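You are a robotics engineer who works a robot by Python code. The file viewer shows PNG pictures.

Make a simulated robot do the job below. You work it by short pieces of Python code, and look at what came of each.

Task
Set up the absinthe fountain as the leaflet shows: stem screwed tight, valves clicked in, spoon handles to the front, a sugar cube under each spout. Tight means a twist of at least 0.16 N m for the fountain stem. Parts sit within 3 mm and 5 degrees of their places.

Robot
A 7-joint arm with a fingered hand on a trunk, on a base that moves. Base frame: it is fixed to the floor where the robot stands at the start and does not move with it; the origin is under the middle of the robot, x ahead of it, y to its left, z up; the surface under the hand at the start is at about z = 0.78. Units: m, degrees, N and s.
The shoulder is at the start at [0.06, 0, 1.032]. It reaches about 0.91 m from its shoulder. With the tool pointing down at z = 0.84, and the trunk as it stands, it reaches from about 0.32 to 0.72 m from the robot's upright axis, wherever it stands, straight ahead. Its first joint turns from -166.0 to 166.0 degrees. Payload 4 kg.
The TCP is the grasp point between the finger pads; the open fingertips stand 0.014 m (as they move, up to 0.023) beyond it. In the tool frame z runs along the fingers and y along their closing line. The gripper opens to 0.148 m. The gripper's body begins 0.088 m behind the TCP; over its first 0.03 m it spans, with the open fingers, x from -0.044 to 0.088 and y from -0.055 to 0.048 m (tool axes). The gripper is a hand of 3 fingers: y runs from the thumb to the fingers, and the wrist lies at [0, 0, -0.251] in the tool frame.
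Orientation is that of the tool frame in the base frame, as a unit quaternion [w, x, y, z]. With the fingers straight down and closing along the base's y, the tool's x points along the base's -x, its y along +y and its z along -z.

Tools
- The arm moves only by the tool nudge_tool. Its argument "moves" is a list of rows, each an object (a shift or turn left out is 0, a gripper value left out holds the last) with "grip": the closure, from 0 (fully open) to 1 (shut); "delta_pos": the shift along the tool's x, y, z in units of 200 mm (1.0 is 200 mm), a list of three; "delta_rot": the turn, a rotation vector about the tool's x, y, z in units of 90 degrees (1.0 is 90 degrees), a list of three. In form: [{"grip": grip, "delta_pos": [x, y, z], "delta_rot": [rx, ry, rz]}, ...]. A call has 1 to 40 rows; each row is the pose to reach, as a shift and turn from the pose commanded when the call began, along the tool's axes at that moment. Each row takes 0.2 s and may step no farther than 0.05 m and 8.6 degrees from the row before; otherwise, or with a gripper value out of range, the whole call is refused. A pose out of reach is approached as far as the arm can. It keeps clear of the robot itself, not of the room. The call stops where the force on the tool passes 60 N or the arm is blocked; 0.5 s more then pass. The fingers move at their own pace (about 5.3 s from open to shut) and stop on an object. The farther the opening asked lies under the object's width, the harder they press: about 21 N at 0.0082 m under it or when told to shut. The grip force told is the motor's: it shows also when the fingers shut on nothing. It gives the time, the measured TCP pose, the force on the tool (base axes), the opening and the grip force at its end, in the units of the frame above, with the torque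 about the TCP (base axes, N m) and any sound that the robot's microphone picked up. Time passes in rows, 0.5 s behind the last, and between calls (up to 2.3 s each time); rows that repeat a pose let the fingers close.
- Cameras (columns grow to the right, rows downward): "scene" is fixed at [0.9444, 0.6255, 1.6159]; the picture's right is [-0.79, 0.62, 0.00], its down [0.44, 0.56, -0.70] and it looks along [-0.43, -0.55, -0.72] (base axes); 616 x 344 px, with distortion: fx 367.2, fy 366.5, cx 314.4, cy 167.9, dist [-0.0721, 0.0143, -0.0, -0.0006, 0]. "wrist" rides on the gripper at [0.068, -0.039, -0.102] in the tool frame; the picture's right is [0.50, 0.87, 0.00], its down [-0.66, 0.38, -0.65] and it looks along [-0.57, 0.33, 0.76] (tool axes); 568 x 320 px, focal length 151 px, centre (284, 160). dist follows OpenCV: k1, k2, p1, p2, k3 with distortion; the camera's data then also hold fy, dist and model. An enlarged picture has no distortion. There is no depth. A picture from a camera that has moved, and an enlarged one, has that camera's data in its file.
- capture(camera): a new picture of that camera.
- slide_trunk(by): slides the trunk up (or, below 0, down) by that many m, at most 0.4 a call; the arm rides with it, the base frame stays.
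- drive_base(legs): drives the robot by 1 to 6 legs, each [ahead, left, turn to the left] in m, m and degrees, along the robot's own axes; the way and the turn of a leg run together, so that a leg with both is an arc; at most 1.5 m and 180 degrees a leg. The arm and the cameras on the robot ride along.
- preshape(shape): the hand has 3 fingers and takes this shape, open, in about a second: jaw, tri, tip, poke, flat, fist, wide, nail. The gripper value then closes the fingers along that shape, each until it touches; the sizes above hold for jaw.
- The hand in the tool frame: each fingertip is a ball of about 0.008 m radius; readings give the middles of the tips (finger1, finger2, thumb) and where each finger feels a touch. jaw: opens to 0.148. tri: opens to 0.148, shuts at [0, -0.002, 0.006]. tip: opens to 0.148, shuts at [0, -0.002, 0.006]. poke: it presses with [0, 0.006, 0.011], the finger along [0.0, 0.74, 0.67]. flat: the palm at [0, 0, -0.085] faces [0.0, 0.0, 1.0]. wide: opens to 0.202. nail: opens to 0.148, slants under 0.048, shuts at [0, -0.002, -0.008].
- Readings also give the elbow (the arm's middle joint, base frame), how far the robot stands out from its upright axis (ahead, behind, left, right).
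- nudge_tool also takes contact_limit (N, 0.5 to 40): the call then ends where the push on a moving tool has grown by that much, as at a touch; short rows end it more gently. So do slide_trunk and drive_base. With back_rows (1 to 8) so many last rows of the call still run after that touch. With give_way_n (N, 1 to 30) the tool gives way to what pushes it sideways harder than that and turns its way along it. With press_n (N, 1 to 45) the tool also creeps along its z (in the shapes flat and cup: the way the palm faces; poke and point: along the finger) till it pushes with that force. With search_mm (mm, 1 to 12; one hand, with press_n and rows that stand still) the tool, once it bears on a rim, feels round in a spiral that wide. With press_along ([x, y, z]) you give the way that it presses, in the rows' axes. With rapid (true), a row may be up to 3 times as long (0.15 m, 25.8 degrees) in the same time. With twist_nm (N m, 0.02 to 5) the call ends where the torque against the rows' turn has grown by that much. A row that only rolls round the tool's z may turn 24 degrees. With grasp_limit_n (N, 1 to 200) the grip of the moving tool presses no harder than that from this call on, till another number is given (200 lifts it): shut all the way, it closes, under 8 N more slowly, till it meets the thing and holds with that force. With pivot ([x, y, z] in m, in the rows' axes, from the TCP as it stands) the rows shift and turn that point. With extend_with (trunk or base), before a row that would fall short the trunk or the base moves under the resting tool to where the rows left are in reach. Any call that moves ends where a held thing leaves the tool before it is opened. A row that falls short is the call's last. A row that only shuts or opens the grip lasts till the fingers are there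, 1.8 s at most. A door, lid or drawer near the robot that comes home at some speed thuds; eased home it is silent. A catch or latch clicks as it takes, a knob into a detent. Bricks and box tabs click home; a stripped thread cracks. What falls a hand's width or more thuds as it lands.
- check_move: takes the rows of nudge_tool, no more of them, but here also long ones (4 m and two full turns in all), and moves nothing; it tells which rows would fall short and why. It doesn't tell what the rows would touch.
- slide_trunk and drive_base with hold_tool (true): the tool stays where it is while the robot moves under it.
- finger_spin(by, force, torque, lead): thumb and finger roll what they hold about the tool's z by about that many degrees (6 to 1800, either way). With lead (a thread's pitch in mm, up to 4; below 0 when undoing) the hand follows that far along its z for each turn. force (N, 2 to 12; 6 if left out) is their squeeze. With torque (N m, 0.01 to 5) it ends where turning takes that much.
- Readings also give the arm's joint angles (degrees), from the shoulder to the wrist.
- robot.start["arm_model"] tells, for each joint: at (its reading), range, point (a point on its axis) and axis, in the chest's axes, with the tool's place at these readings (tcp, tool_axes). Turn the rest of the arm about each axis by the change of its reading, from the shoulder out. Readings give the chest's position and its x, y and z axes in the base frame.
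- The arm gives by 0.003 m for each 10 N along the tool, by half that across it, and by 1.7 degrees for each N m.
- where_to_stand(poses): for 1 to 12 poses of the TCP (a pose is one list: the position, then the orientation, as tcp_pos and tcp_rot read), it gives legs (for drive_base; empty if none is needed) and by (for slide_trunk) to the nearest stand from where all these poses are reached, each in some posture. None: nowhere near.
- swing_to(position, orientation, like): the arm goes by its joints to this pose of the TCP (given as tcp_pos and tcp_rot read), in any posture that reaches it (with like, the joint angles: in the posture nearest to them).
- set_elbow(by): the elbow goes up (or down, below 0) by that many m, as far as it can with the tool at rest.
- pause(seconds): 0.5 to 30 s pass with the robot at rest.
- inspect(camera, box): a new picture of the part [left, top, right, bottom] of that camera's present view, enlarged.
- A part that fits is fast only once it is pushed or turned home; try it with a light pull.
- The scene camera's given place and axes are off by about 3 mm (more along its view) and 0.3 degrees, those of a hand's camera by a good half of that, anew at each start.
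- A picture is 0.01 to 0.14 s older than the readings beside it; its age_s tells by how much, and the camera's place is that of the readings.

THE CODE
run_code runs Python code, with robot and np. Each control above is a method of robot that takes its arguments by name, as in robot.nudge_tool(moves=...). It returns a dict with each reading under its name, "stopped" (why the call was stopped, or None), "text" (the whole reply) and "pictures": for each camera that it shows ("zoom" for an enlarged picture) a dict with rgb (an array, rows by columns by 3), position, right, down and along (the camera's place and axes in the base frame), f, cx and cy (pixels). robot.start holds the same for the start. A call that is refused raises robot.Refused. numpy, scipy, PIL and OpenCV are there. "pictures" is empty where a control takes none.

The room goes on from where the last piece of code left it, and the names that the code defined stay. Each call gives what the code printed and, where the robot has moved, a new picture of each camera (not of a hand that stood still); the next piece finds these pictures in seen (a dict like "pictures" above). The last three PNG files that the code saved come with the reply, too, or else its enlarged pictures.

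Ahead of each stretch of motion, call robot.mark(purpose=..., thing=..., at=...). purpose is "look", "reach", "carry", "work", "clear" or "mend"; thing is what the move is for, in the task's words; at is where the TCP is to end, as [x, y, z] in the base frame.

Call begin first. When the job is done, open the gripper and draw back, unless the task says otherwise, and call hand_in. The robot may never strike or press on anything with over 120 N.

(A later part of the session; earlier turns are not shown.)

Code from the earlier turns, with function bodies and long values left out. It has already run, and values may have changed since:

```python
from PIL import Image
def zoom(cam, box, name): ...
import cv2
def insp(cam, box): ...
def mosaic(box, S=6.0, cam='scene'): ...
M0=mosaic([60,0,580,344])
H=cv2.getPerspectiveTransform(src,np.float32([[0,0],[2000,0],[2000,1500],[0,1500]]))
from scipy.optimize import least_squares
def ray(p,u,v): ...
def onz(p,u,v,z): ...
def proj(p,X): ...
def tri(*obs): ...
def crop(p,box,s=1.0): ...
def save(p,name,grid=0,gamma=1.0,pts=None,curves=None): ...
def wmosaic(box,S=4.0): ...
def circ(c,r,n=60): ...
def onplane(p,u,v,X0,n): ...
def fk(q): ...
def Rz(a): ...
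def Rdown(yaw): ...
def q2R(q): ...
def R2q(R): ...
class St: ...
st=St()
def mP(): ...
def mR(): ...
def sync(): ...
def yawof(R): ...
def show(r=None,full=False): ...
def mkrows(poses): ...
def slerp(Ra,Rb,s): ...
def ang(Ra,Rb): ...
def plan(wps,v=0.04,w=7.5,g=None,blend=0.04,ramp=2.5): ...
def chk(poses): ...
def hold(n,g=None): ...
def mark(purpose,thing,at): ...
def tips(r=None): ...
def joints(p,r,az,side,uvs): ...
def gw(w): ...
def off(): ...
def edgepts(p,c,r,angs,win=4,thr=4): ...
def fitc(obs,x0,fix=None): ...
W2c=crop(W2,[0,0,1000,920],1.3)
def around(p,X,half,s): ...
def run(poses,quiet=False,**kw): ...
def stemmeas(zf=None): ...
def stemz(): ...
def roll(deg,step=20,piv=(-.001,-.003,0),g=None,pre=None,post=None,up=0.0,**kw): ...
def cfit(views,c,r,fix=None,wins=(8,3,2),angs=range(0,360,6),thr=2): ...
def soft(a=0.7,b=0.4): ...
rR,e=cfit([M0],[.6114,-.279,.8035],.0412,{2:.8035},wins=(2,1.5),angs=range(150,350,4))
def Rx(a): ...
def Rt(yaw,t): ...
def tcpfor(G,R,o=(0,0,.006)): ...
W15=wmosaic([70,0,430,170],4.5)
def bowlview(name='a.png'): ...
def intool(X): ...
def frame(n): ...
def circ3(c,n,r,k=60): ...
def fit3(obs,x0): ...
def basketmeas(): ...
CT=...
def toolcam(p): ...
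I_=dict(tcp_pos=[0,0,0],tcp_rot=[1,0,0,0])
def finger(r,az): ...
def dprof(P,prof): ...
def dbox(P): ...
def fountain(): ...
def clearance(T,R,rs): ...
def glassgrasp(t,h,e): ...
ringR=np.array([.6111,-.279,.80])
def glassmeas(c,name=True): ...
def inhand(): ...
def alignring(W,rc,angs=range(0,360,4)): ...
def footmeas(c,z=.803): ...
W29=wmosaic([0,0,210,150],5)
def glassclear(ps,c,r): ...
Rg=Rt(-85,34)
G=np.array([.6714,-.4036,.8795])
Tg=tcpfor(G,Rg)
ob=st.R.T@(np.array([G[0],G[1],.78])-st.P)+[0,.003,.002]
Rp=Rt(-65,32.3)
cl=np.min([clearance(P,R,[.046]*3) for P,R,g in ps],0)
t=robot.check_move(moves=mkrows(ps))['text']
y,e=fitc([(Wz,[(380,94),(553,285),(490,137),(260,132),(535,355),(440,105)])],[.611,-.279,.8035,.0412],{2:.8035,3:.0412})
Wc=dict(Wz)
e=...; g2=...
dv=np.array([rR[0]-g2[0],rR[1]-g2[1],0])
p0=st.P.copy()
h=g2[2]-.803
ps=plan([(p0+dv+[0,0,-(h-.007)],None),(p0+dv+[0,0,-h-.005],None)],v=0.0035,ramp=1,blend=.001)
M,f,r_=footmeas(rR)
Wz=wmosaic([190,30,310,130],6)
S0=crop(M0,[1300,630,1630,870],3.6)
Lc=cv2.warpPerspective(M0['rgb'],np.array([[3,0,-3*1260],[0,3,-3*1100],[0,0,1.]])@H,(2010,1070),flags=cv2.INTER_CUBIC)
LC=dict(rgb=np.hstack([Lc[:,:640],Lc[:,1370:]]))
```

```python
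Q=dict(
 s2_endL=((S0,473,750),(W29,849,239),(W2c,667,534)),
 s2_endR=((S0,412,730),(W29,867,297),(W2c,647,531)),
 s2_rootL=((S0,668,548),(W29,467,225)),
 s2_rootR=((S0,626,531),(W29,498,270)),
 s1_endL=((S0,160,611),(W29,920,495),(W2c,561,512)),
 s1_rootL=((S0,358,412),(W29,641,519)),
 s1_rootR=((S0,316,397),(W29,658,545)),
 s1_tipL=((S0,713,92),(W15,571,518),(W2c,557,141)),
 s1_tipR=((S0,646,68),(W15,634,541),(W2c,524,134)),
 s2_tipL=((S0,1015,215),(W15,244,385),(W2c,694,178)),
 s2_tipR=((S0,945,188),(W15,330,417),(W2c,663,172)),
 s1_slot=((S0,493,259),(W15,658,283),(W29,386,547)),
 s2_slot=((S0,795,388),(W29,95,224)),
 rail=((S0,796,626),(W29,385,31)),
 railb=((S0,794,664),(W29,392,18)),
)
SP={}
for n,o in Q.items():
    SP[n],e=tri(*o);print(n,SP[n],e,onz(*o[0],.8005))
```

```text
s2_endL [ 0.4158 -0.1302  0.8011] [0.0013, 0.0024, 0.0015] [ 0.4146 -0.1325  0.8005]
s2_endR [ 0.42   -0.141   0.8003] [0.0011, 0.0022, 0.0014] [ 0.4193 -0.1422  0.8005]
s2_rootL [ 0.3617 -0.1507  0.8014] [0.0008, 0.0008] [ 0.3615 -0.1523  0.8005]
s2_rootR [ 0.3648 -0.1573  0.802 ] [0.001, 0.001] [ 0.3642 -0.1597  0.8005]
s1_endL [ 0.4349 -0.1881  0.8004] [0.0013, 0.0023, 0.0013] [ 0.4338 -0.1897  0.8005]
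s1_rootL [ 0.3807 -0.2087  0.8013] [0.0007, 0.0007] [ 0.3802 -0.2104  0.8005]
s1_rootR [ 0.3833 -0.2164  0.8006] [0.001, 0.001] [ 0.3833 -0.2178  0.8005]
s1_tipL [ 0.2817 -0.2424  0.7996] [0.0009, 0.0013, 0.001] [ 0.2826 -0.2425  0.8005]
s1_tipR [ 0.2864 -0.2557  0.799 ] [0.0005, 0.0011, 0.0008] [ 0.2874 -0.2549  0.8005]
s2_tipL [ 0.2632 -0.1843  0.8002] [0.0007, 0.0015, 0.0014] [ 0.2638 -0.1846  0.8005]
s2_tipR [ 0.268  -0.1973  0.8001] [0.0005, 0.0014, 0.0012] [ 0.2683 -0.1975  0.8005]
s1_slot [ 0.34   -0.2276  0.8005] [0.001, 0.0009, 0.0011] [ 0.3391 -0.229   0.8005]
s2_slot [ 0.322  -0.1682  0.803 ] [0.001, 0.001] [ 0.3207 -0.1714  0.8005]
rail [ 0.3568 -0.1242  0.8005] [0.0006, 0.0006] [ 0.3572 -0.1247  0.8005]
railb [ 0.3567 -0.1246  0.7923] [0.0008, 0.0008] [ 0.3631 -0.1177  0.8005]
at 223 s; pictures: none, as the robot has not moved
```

```python
p0=st.P.copy()+[0,0,-.0006]
hb=-np.r_[st.R[:2,2],0];hb/=np.linalg.norm(hb)
ps=plan([(p0+hb*.06+[0,0,.04],None),([.49,-.29,.975],Rt(-55,22)),([.44,-.20,.97],Rt(-30,8))],v=0.03,blend=.03)
cl=np.min([clearance(P,R,[.064]*3) for P,R,g in ps],0);gc=glassclear(ps,ringR,.064);print(cl,gc)
t=robot.check_move(moves=mkrows(ps))['text'];print(len(ps),t)
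assert t.startswith('every row') and cl.min()>8 and gc>4
mark('clear','glass',ps[-1][0])
run([(p0,st.R,None),(p0,st.R,gw(.112))],quiet=True);print(st.r['grip_width'])
run(ps)
M,fR,rimR=footmeas(rR)
mark('reach','spoon',[.41,-.203,.80])
st.r=robot.drive_base(legs=[[0,-0.08,0]]);st.P=mP();show(full=True)
st.r=robot.preshape(shape='nail');show()
```

```text
[16.1 43.8 43.2 87.7] 6.2
11 every row is in reach
fingertips at the last pose, as now bent (base frame): [[0.418, -0.162, 0.968], [0.484, -0.199, 0.967], [0.42, -0.233, 0.96]]
0.1084
tcp_pos: [0.4393, -0.2008, 0.9708] | force: [0.4, 0.5, -0.1] | torque: [0.02, -0.01, -0.02] | grip_width: 0.1084 | grip_force: 0.0 | fingertips: [[0.0546, 0.032, 0.0065], [-0.0547, 0.0314, 0.0063], [0.0011, -0.0644, 0.0061]] | joint angles: [48.4, 21.7, 12.8, 121.5, 5.2, 38.6, -100.8]
  yaw -29.86 z-axis [ 0.0696  0.1218 -0.9901] cmd-meas mm [ 0.7  0.8 -0.8]
foot [ 0.6109 -0.2789  0.803   0.0339] 0.00013 rim [ 0.6111 -0.2783  0.9305  0.0406] 0.0001
time_s: 228.4 | tcp_pos: [0.4395, -0.2796, 0.9703] | tcp_rot: [0.018, 0.257, 0.964, 0.068] | force: [-0.5, 0.0, -0.2] | torque: [0.02, 0.02, -0.03] | grip_width: 0.1084 | grip_force: 0.0 | shape: jaw | fingertips: [[0.0546, 0.032, 0.0065], [-0.0547, 0.0314, 0.0063], [0.0011, -0.0644, 0.0061]] | joint angles: [48.5, 21.7, 12.8, 121.4, 5.2, 38.6, -100.8] | elbow: [0.2314, -0.189, 1.4522] | trunk travel left (down, up): [-0.588, 0.002] | robot x, y, heading: [0.0604, -0.0791, 0.1] | stands out: [0.46, 0.345, 0.333, 0.328] | chest position: [0.0597, -0.0785, 1.1525] | chest axes: [[1.0, 0.0003, 0.0], [-0.0003, 1.0, -0.0006], [0.0, 0.0006, 1.0]]
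  yaw -29.86 z-axis [ 0.0696  0.1218 -0.9901] cmd-meas mm [0. 0. 0.]
tcp_pos: [0.439, -0.2805, 0.9701] | force: [0.4, -0.6, 0.2] | torque: [-0.01, 0.01, 0.01] | grip_width: 0.1449 | grip_force: 0.1 | fingertips: [[0.071, 0.0411, 0.0062], [-0.0711, 0.0412, 0.006], [0.0003, -0.0826, 0.0058]] | joint angles: [48.5, 21.7, 12.8, 121.4, 5.2, 38.6, -100.8]
  yaw -29.86 z-axis [ 0.0677  0.1223 -0.9902] cmd-meas mm [0.5 0.9 0.2]
at 229 s; pictures: scene, wrist, a.png
```

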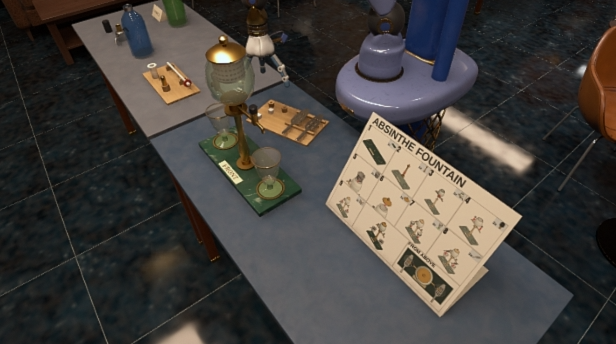

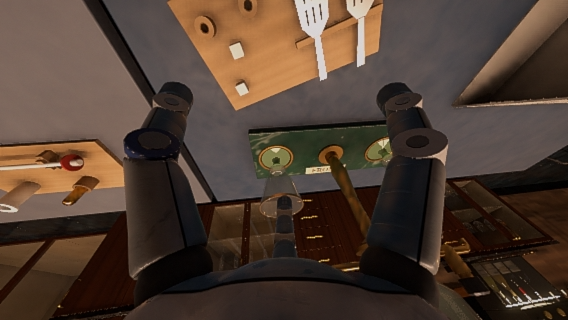

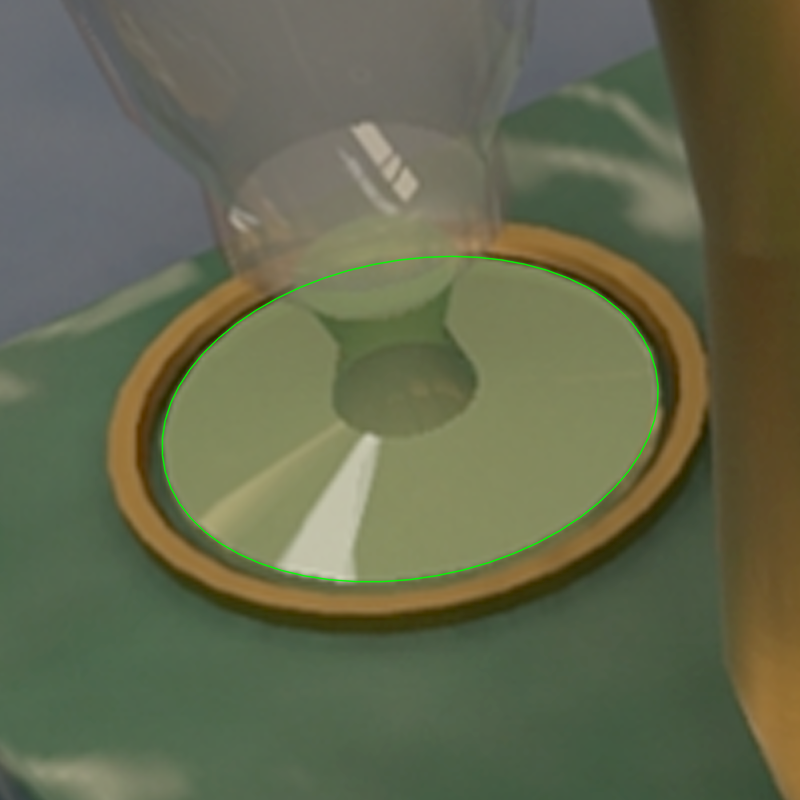

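```python
W30=wmosaic([160,0,400,120],5)
sd=np.array([np.cos(np.radians(19.8)),np.sin(np.radians(19.8)),0]);sn=np.array([-sd[1],sd[0],0])
t1=np.array([.2845,-.249,.8]);Rs=Rdown(19.8)
T=t1+sd*.137+sn*.004;T[2]=.825
st.g=0
mark('reach','spoon',T-[0,0,.03])
ps=plan([(T+[0,0,.06],Rs),(T,None)],v=0.014,w=4,g=gw(.026),blend=.04)
ps+=[(T,Rs,gw(.026))]
print(len(ps))
run(ps)
W31=wmosaic([200,20,380,200],5);M16=mosaic([250,70,340,150])
save(W31,'a.png',100,0.6,pts=tips());save(around(M16,mP()+[0,0,.0],110,4.5),'b.png',100,0.6,pts=tips())
```

```text
20
tcp_pos: [0.4124, -0.1991, 0.8245] | force: [0.4, -0.4, 0.7] | torque: [0.01, 0.0, 0.0] | grip_width: 0.0259 | grip_force: 0.1 | fingertips: [[0.0183, 0.0107, -0.008], [-0.0185, 0.0101, -0.0077], [-0.001, -0.0204, -0.0076]] | joint angles: [27.3, 39.1, 5.3, 133.9, -23.3, 8.0, -110.1]
  yaw 20.04 z-axis [-0.001   0.0059 -1.    ] cmd-meas mm [-0.3543  0.2706  0.5   ]
at 234 s; pictures: scene, wrist, a.png, b.png
```

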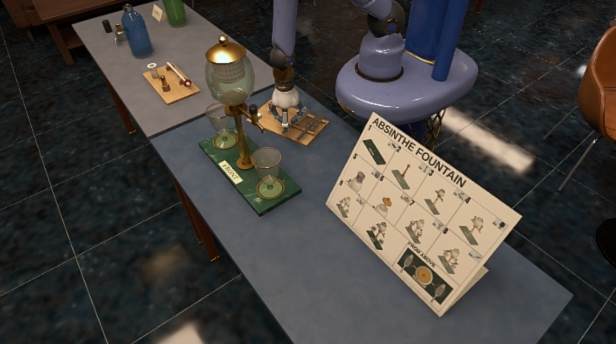

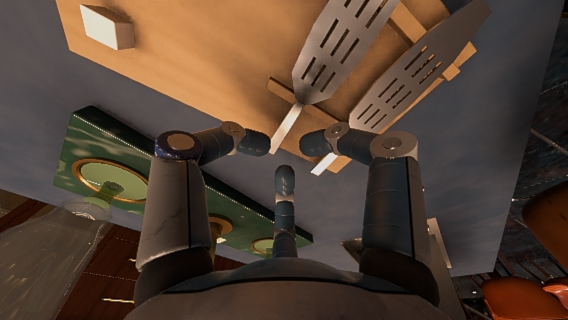

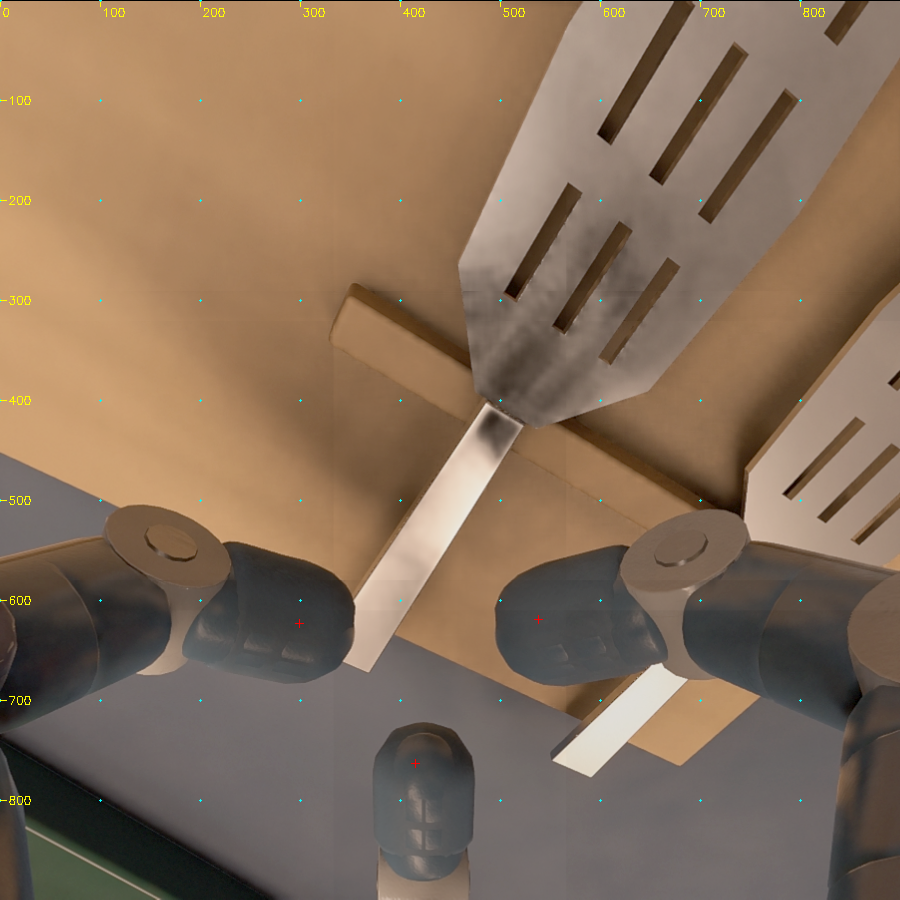

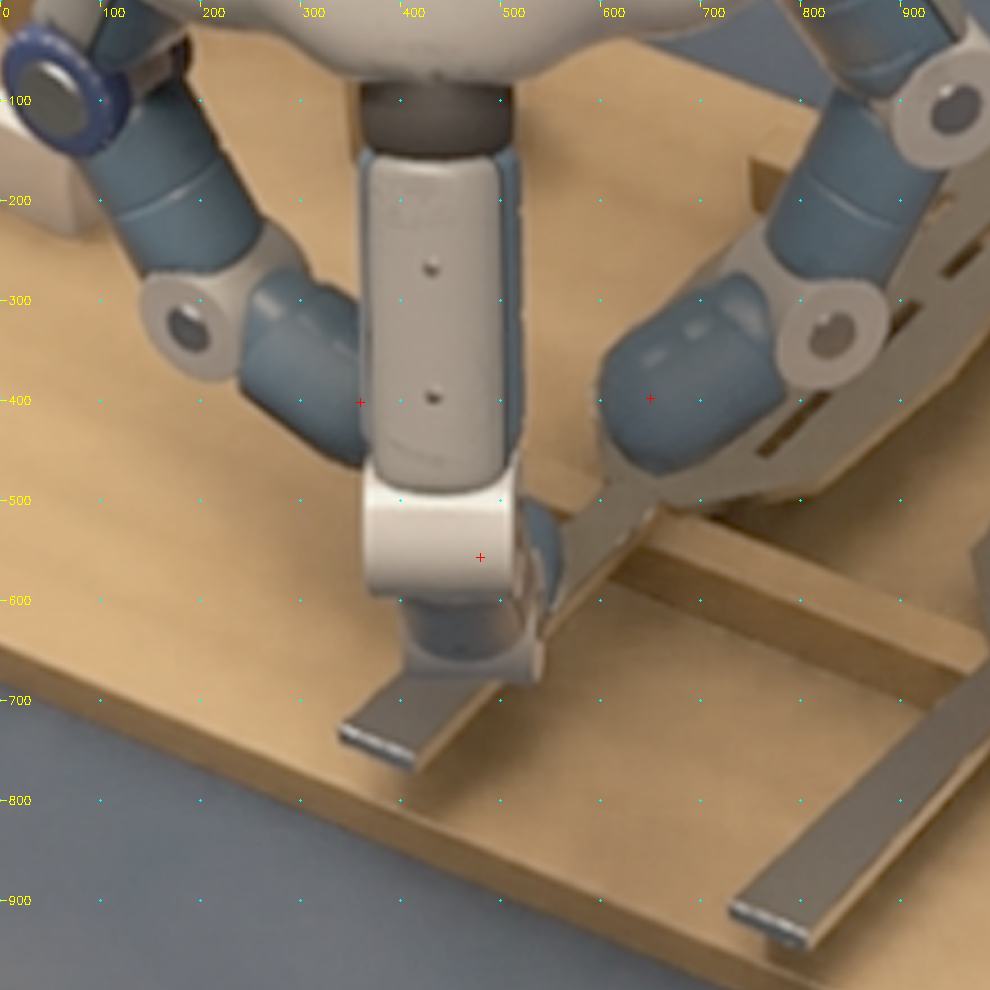

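```python
Mc=around(M16,mP()+[0,0,.0],110,4.5)
f1,e=tri((Mc,660,410),(W31,546,628));print('f1',f1,e,tips()[0])
hl,e=tri((Mc,414,751),(W31,369,672));print('endL',hl,e)
hr,e=tri((Mc,655,503),(W31,522,426));print('rootL',hr,e)
hr2,e=tri((Mc,609,483),(W31,487,403));print('rootR',hr2,e)
s2,e=tri((Mc,810,931),(W31,591,777));print('s2 endL',s2,e)
s2,e=tri((Mc,732,903),(W31,552,760));print('s2 endR',s2,e)
print(proj(W31,tips()))
# wrist camera place from the three visible fingertips
tt=np.array(st.r['fingertips']);uv=np.array([[546,628],[423,772],[305,630]])
def r_(x):
    q=toolcam(W31);q['position']=CT['position']+x;return (proj(q,np.array([[.0182,.0105,-.0078],[-.0182,.0105,-.0078],[0,-.021,-.0078]]))-uv).ravel()
s=least_squares(r_,np.zeros(3),x_scale=.001);print(s.x,s.fun)
for z in (.800,.801,.802): print(z,[intool(onz(W31,u,v,z)) for u,v in [(369,672),(522,426),(487,403)]])
```

```text
f1 [ 0.3917 -0.1929  0.8322] [0.0001, 0.0001] [ 0.3916 -0.1954  0.8325]
endL [ 0.4355 -0.1874  0.8028] [0.0, 0.0]
rootL [ 0.3813 -0.2096  0.8015] [0.0006, 0.0006]
rootR [ 0.3836 -0.2165  0.8015] [0.0007, 0.0007]
s2 endL [ 0.4166 -0.1292  0.8028] [0.0, 0.0]
s2 endR [ 0.4208 -0.1398  0.8024] [0.0, 0.0]
[[537.8677 618.5754]
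 [414.5073 762.8598]
 [298.7309 623.1206]]
[-0.0005  0.0006  0.0029] [-0.9351  0.4381  1.1722  0.8704 -0.0583 -1.1751]
0.8 [array([-0.0278,  0.0038,  0.0246]), array([0.0328, 0.0016, 0.0245]), array([ 0.0331, -0.0057,  0.0244])]
0.801 [array([-0.027 ,  0.0035,  0.0235]), array([0.0331, 0.0013, 0.0235]), array([ 0.0333, -0.006 ,  0.0234])]
0.802 [array([-0.0263,  0.0032,  0.0225]), array([0.0333, 0.001 , 0.0225]), array([ 0.0336, -0.0062,  0.0224])]
at 234 s; pictures: none, as the robot has not moved
```

```python
CT['position']=CT['position']+s.x
joints(toolcam(W31),I_,30,1,[((681,546),.0095)])
root=(hr+hr2)/2
print([(onz(W31,u,v,.7985)-root)@sd for u,v in [(332,343),(600,498),(352,286)]])
print(tri((Mc,655,545),(W31,528,455)))
print((f1-root)@sd,(f1-root)@sn,(hl-root)@sd,(hl-root)@sn)
```

```text
0.0426 -0.0167
[np.float64(0.004842126739527609), np.float64(0.004200974505252004), np.float64(-0.004091257271807279)]
(array([ 0.3843, -0.2044,  0.7995]), [0.0013, 0.0013])
0.015555753053182499 0.015832495264920025 0.058596561811385686 0.006160111506383587
at 234 s; pictures: none, as the robot has not moved
```

```python
p0=st.P.copy();T=p0+sd*.0045+[0,0,-.031]
mark('reach','spoon',T)
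ps=plan([(p0+sd*.0045+[0,0,-.015],None),(T,None)],v=0.006,ramp=1.5,blend=.005)
run(ps,contact_limit=3)
def pinchview():
    W=wmosaic([220,80,350,190],6);W=crop(W,[100,60,700,560],1.6)
    u,v=proj(M0,mP());u=u/6+60;v=v/6;M=mosaic([int(u-40),int(v-24),int(u+40),int(v+16)]);M=around(M,mP()+[0,0,.01],75,6)
    save(W,'a.png',100,0.6);save(M,'b.png',100,0.6,pts=tips());return W,M
W,M=pinchview()
```

```text
tcp_pos: [0.4156, -0.1976, 0.7941] | force: [-0.1, -0.2, -0.2] | torque: [-0.01, 0.0, -0.02] | grip_width: 0.0259 | grip_force: 0.1 | fingertips: [[0.0183, 0.0107, -0.008], [-0.0185, 0.0101, -0.0077], [-0.001, -0.0204, -0.0076]] | joint angles: [24.3, 44.9, 2.5, 131.7, -23.8, 4.0, -108.7]
  yaw 20.04 z-axis [-0.001   0.0059 -1.    ] cmd-meas mm [ 0.6797  0.2949 -0.1   ]
at 235 s; pictures: scene, wrist, a.png, b.png
```

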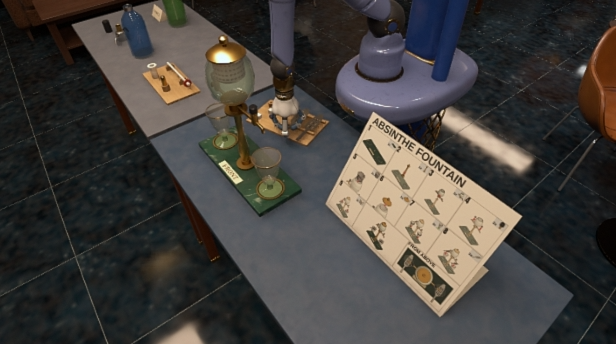

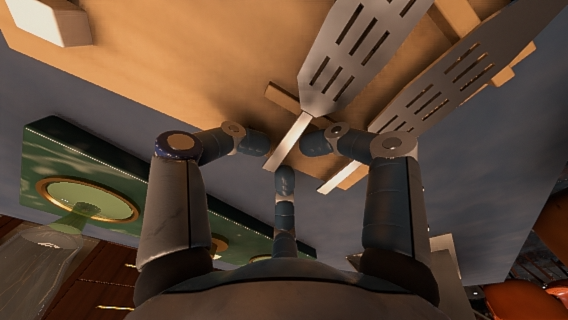

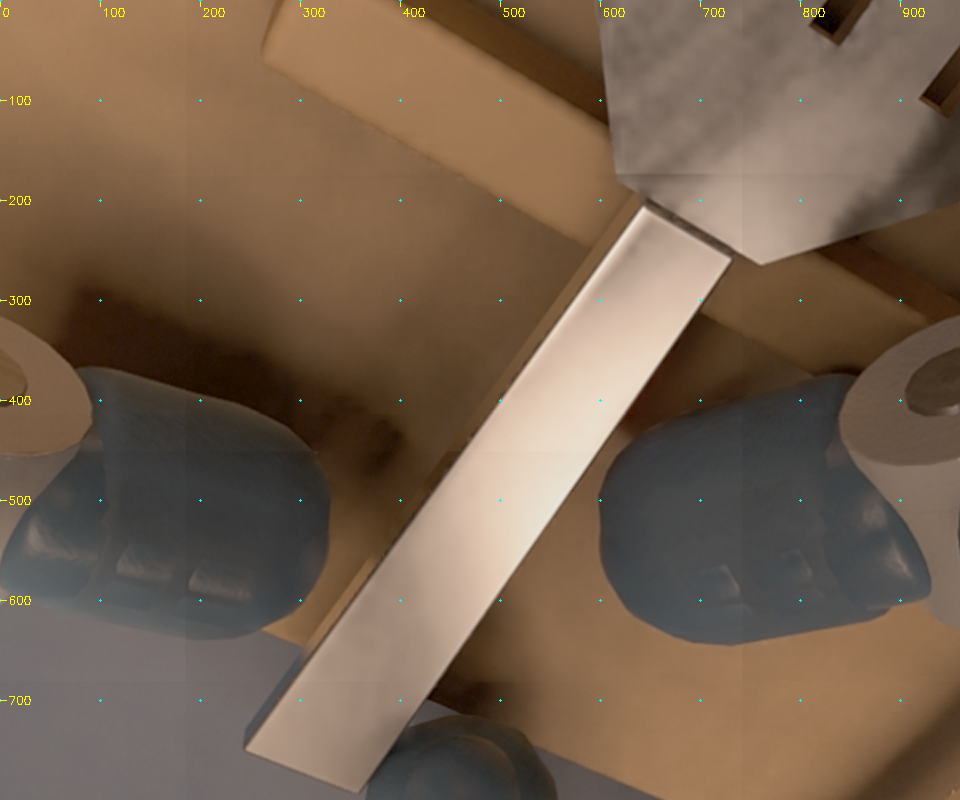

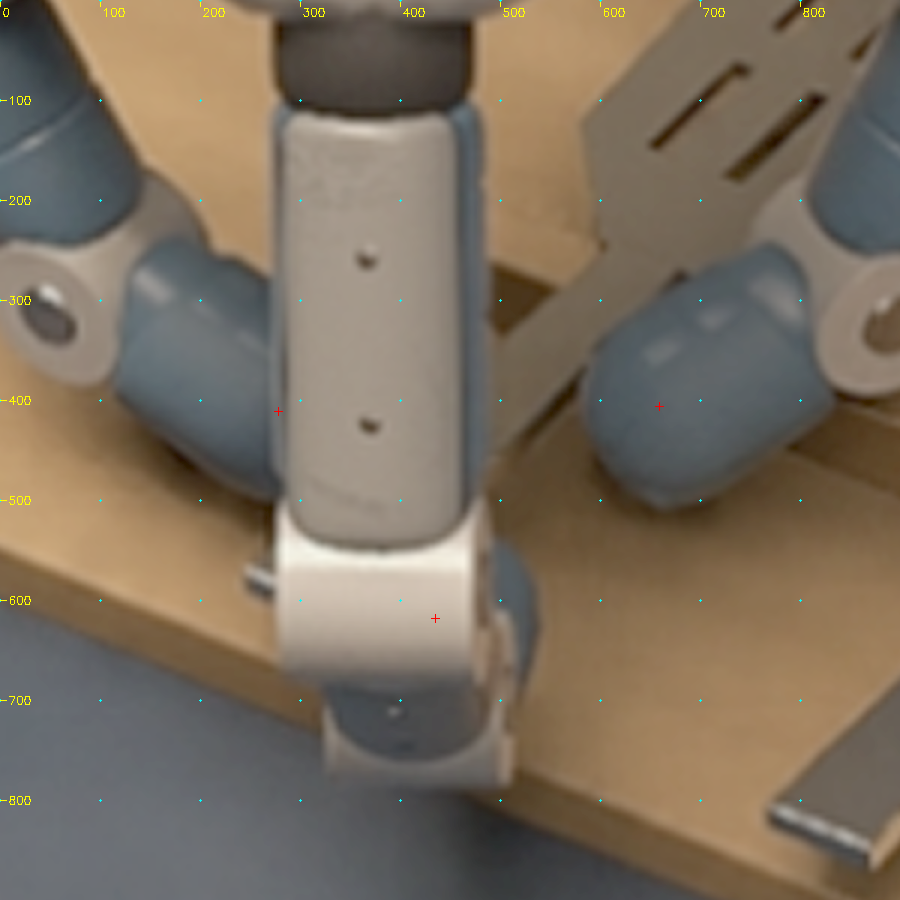

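```python
q=toolcam(W)
for z in (-.010,-.008,-.006):
    c=[onz(q,u,v,z) for u,v in [(646,205),(733,259),(360,793),(246,749)]];print(z,(c[0]+c[1])/2,(c[2]+c[3])/2,np.linalg.norm(c[0]+c[1]-c[2]-c[3])/2)
print(tri((W,733,259),(W31,522,426)),tri((W,360,793),(W31,369,672)))
print(tri((W,733,259),(Mc,655,503)),tri((W,360,793),(Mc,414,751)),tri((W,696,533),(M,669,420)))
```

```text
-0.01 [ 0.039  -0.0055 -0.01  ] [-0.0187 -0.0055 -0.01  ] 0.057715576824683756
-0.008 [ 0.0384 -0.0047 -0.008 ] [-0.0206 -0.0048 -0.008 ] 0.05897858624620516
-0.006 [ 0.0378 -0.004  -0.006 ] [-0.0224 -0.004  -0.006 ] 0.060241595667726563
(array([ 0.3811, -0.2081,  0.7983]), [0.0002, 0.0002]) (array([ 0.4365, -0.1868,  0.8015]), [0.0002, 0.0002])
(array([ 0.3811, -0.2099,  0.8013]), [0.0007, 0.0007]) (array([ 0.4356, -0.1877,  0.8027]), [0.0002, 0.0002]) (array([ 0.3953, -0.1918,  0.8019]), [0.0002, 0.0002])
at 235 s; pictures: none, as the robot has not moved
```

```python
T=st.P+[0,0,-.001]
mark('reach','spoon',T)
run([(T,st.R,None),(T,st.R,None)]+[(T,st.R,1.0)]*3,grasp_limit_n=7)
W,M=pinchview()
```

```text
tcp_pos: [0.4153, -0.1976, 0.7919] | force: [-0.6, -0.5, 0.3] | mean force: [0.07, 0.21, 0.39] | torque: [0.0, -0.02, 0.0] | grip_width: 0.011 | grip_force: 6.9 | fingertips: [[0.0088, 0.0059, -0.0098], [-0.0067, 0.0056, -0.0089], [0.0001, -0.015, -0.0083]] | touch: [[0.0066, 0.0015, -0.0091], [-0.0049, 0.001, -0.0091], [-0.0001, -0.0109, -0.0082]] | joint angles: [24.1, 45.1, 2.4, 131.6, -23.8, 3.8, -108.7]
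  yaw 20.04 z-axis [-0.0007  0.0039 -1.    ] cmd-meas mm [0.9797 0.2949 1.1   ]
at 238 s; pictures: scene, wrist, a.png, b.png
```

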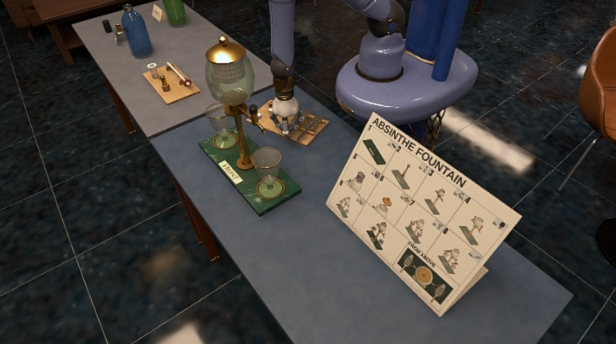

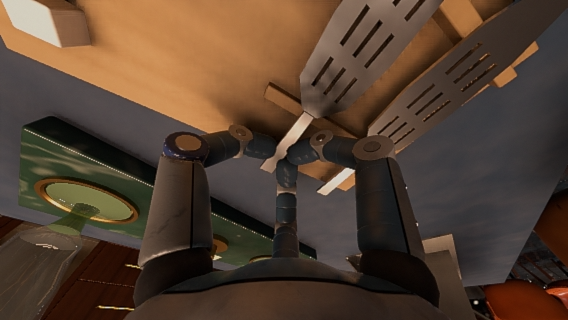

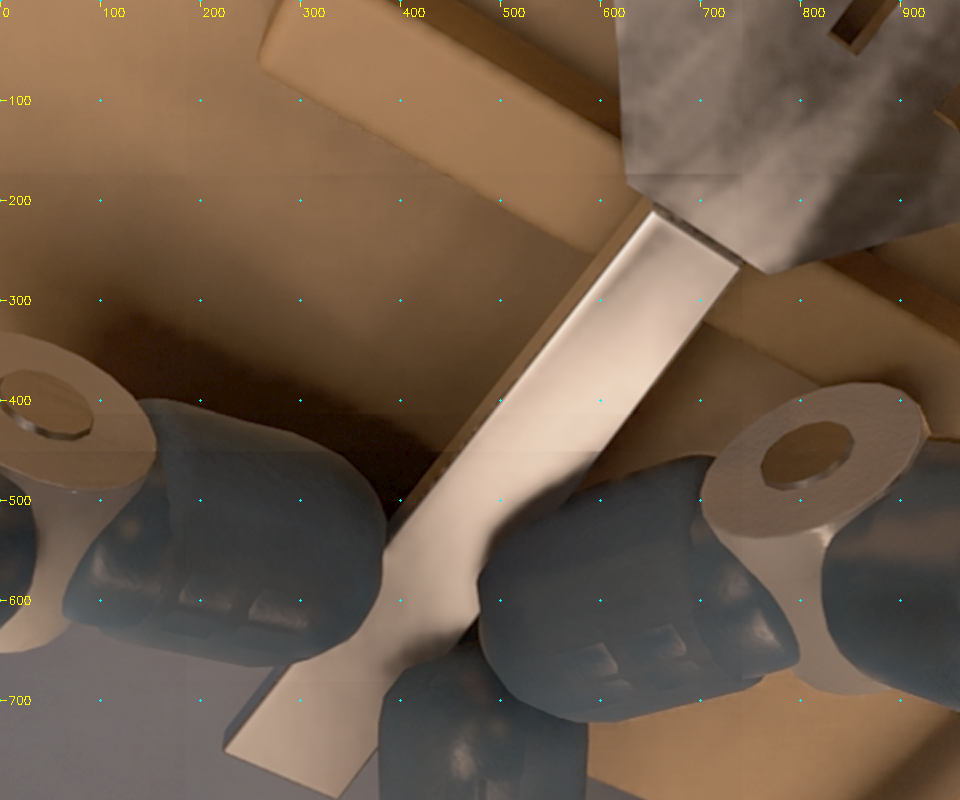

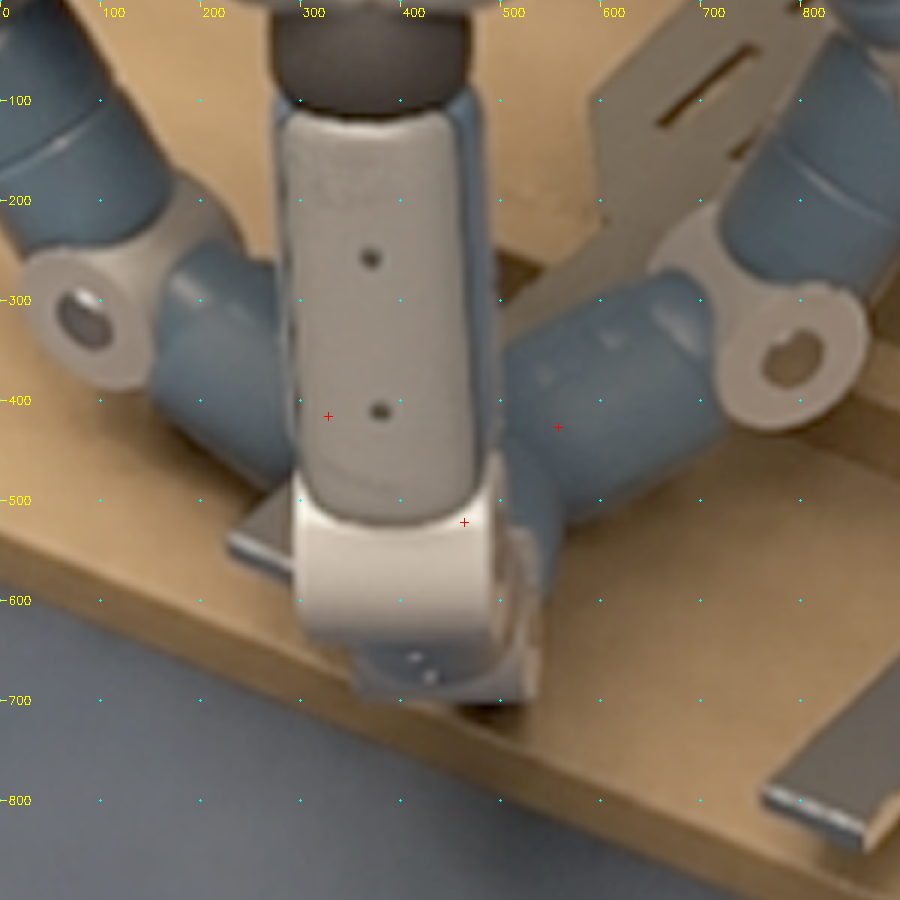

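```python
Wa=wmosaic([250,0,440,190],4)
p0=st.P.copy()
mark('carry','spoon',[.70,-.275,.924])
run([(p0+[0,0,dz],st.R,None) for dz in (.003,.008,.013,.016)])
Wb=wmosaic([250,0,440,190],4);M=mosaic([250,85,345,150])
Image.fromarray(np.hstack([save(Wa,'a.png',100,.6),save(Wb,'a.png',100,.6)])).save('a.png');save(crop(M,[0,0,570,390],2),'b.png',0,.7)
```

```text
tcp_pos: [0.4159, -0.198, 0.8093] | force: [0.2, 0.4, -0.4] | torque: [-0.01, 0.03, 0.01] | grip_width: 0.0105 | grip_force: 7.1 | fingertips: [[0.0068, 0.0063, -0.0092], [-0.0067, 0.0056, -0.0102], [0.0001, -0.015, -0.0083]] | touch: [[0.0042, 0.0018, -0.0075], [-0.0034, 0.0023, -0.0095], [0.0003, -0.011, -0.0079]] | joint angles: [25.7, 42.1, 4.0, 132.5, -23.9, 6.2, -108.9]
  yaw 20.04 z-axis [-0.0007  0.0039 -1.    ] cmd-meas mm [ 0.3797  0.6949 -0.3   ]
at 239 s; pictures: scene, wrist, a.png, b.png
```

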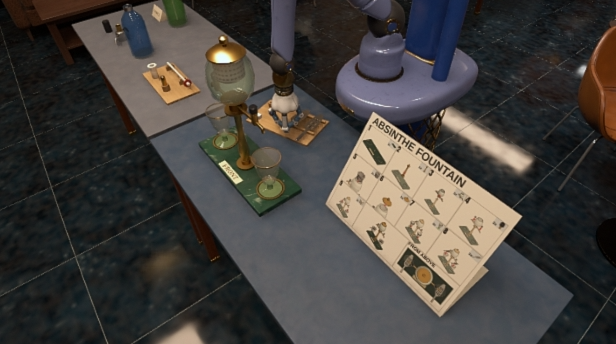

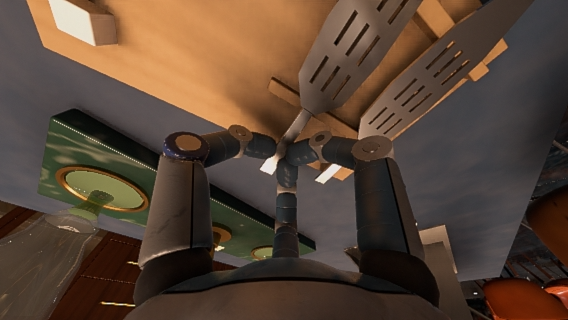

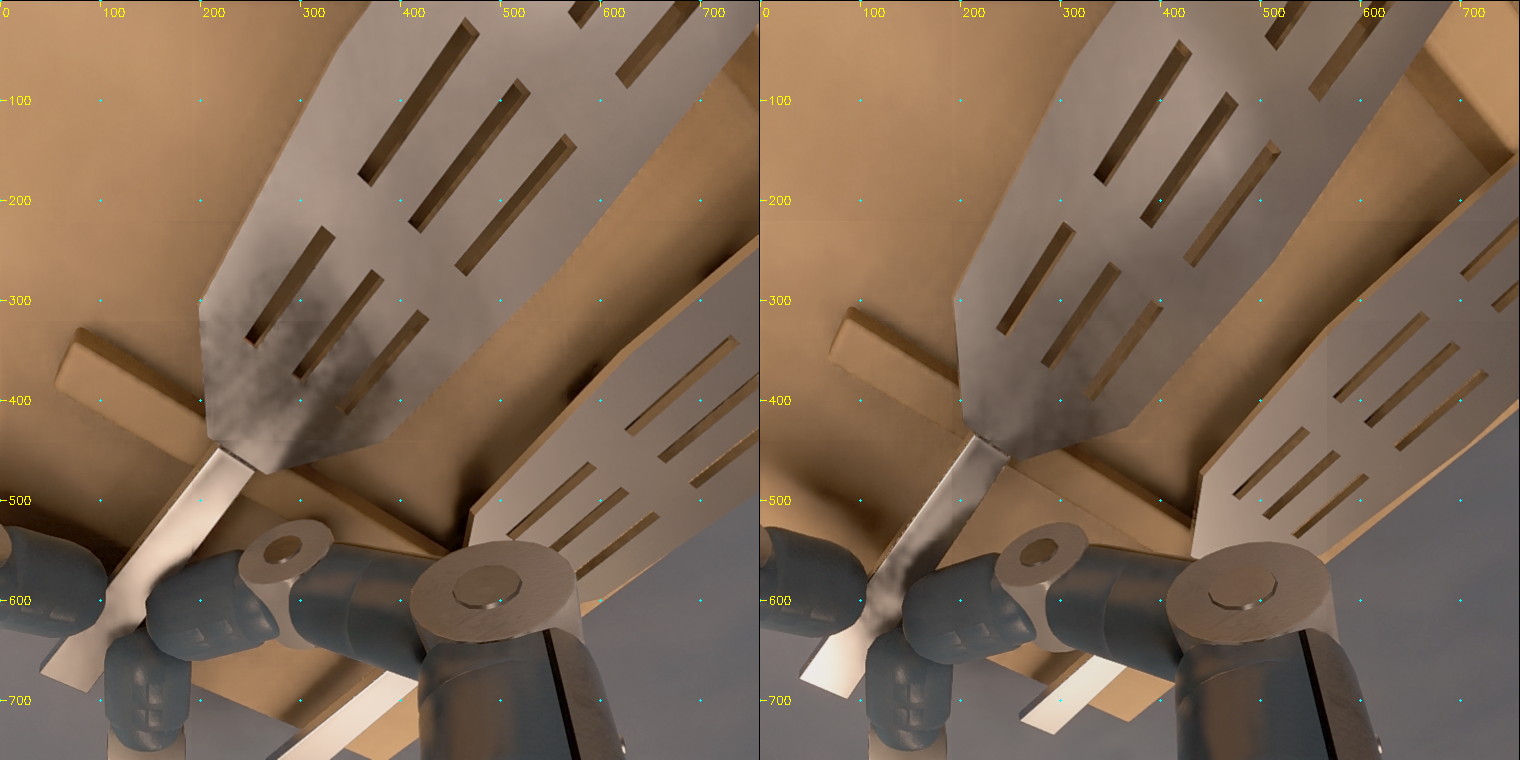

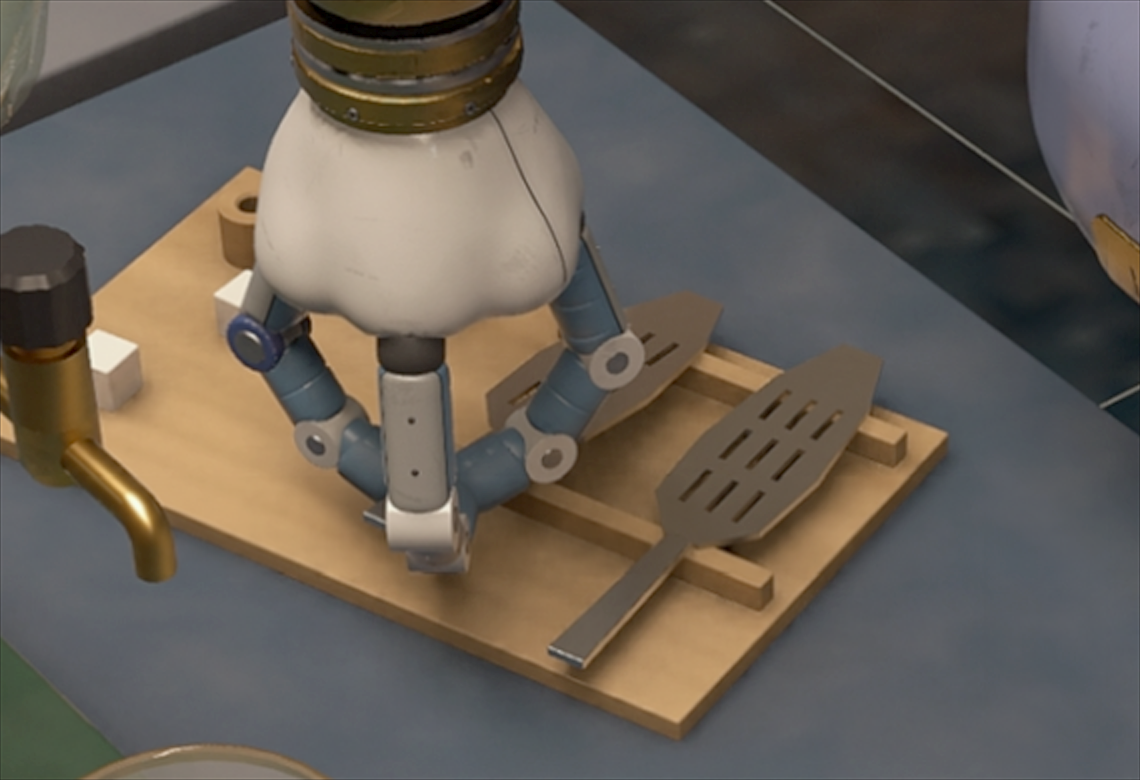

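```python
p1=st.P.copy();p0=p1+[0,0,-.017]
mark('mend','spoon',p0)
run([(p1+[0,0,dz],st.R,None) for dz in (-.005,-.012,-.017)],quiet=True)
run([(p0,st.R,1.0)]*4,grasp_limit_n=200)
Wa=wmosaic([250,0,440,190],4)
mark('carry','spoon',[.70,-.275,.924])
run([(p0+[0,0,dz],st.R,None) for dz in (.003,.008,.013,.017)])
Wb=wmosaic([250,0,440,190],4);M=mosaic([250,85,345,150])
Image.fromarray(np.hstack([save(Wa,'a.png',100,.6),save(Wb,'a.png',100,.6)])).save('a.png');save(crop(M,[150,100,500,390],2),'b.png',0,.7)
```

```text
tcp_pos: [0.4145, -0.197, 0.7926] | force: [-0.1, 0.8, 0.7] | mean force: [-0.12, 0.02, 0.78] | torque: [-0.04, 0.06, -0.05] | grip_width: 0.0086 | grip_force: 20.8 | fingertips: [[0.0068, 0.0063, -0.0092], [-0.0057, 0.0053, -0.009], [-0.0002, -0.0137, -0.0097]] | touch: [[0.0038, 0.0026, -0.0062], [-0.0026, 0.0015, -0.0045], [0.0002, -0.0079, -0.0083]] | joint angles: [24.2, 45.2, 2.4, 131.5, -24.2, 3.9, -108.3]
  yaw 20.04 z-axis [-0.0007  0.0039 -1.    ] cmd-meas mm [ 1.7797 -0.3051 -0.6   ]
tcp_pos: [0.4156, -0.1978, 0.8087] | force: [-0.8, -0.3, -0.7] | torque: [0.0, -0.03, 0.01] | grip_width: 0.0082 | grip_force: 5.5 | fingertips: [[0.0069, 0.0062, -0.0082], [-0.0052, 0.0066, -0.0073], [0.0004, -0.0117, -0.0111]] | touch: [[0.0035, 0.0029, -0.0025], [-0.0028, 0.0038, -0.0025], [-0.0003, -0.0085, -0.008]] | joint angles: [25.6, 42.1, 4.0, 132.5, -24.3, 6.1, -108.4]
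  yaw 20.04 z-axis [-0.0007  0.0039 -1.    ] cmd-meas mm [0.6797 0.4949 0.3   ]
at 242 s; pictures: scene, wrist, a.png, b.png
```

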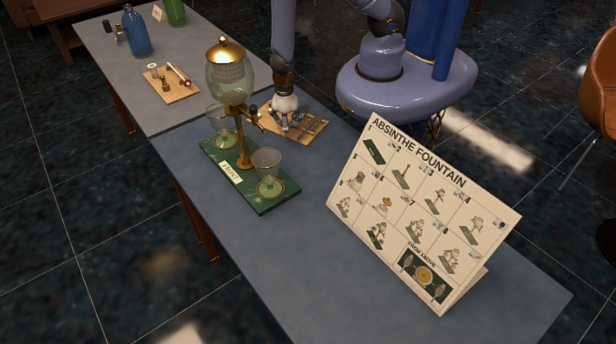

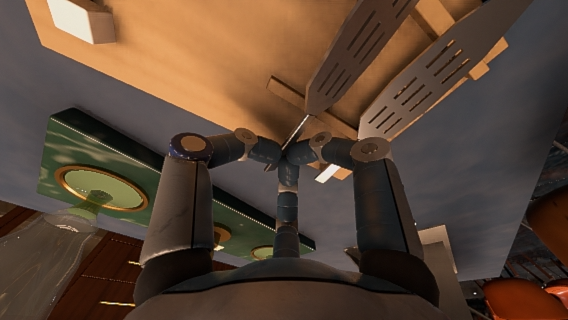

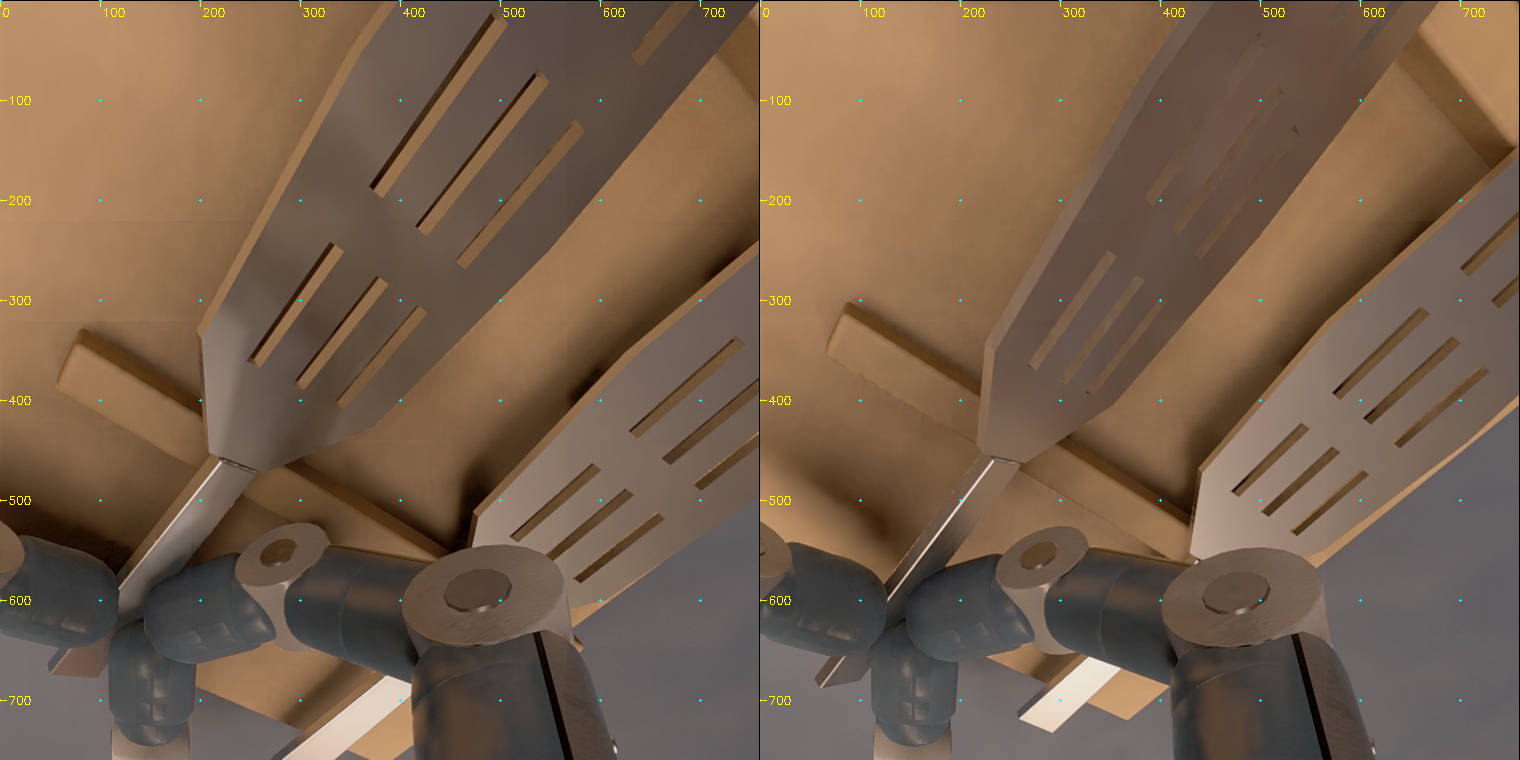

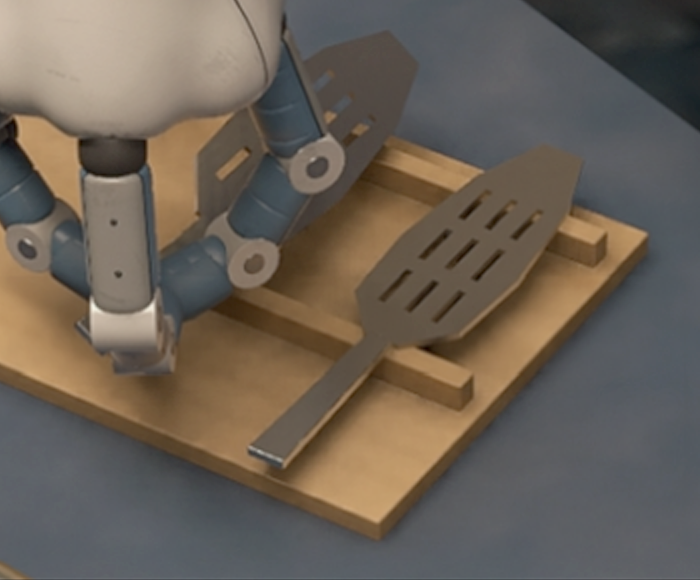

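```python
p1=st.P.copy();p0=p1+[0,0,-.014]
mark('mend','spoon',p0)
run([(p1+[0,0,dz],st.R,None) for dz in (-.005,-.010,-.014)]+[(p0,st.R,gw(.028))]+[(p0+[0,0,dz],st.R,gw(.028)) for dz in (.004,.014,.026,.032)],grasp_limit_n=6)
W32=wmosaic([200,0,440,190],4);M17=mosaic([250,85,345,150])
save(W32,'a.png',100,.6);save(crop(M17,[150,100,500,390],2.5),'b.png',100,.7)
```

```text
tcp_pos: [0.4162, -0.1983, 0.8274] | force: [-0.9, -0.2, -0.3] | torque: [0.0, -0.01, 0.03] | grip_width: 0.0288 | grip_force: 0.1 | fingertips: [[0.0191, 0.0111, -0.0082], [-0.0192, 0.0108, -0.0082], [0.0006, -0.0226, -0.0078]] | joint angles: [27.6, 38.8, 6.1, 133.4, -24.5, 8.9, -108.5]
  yaw 20.04 z-axis [-0.0007  0.0039 -1.    ] cmd-meas mm [ 0.0797  0.9949 -0.4   ]
at 245 s; pictures: scene, wrist, a.png, b.png
```

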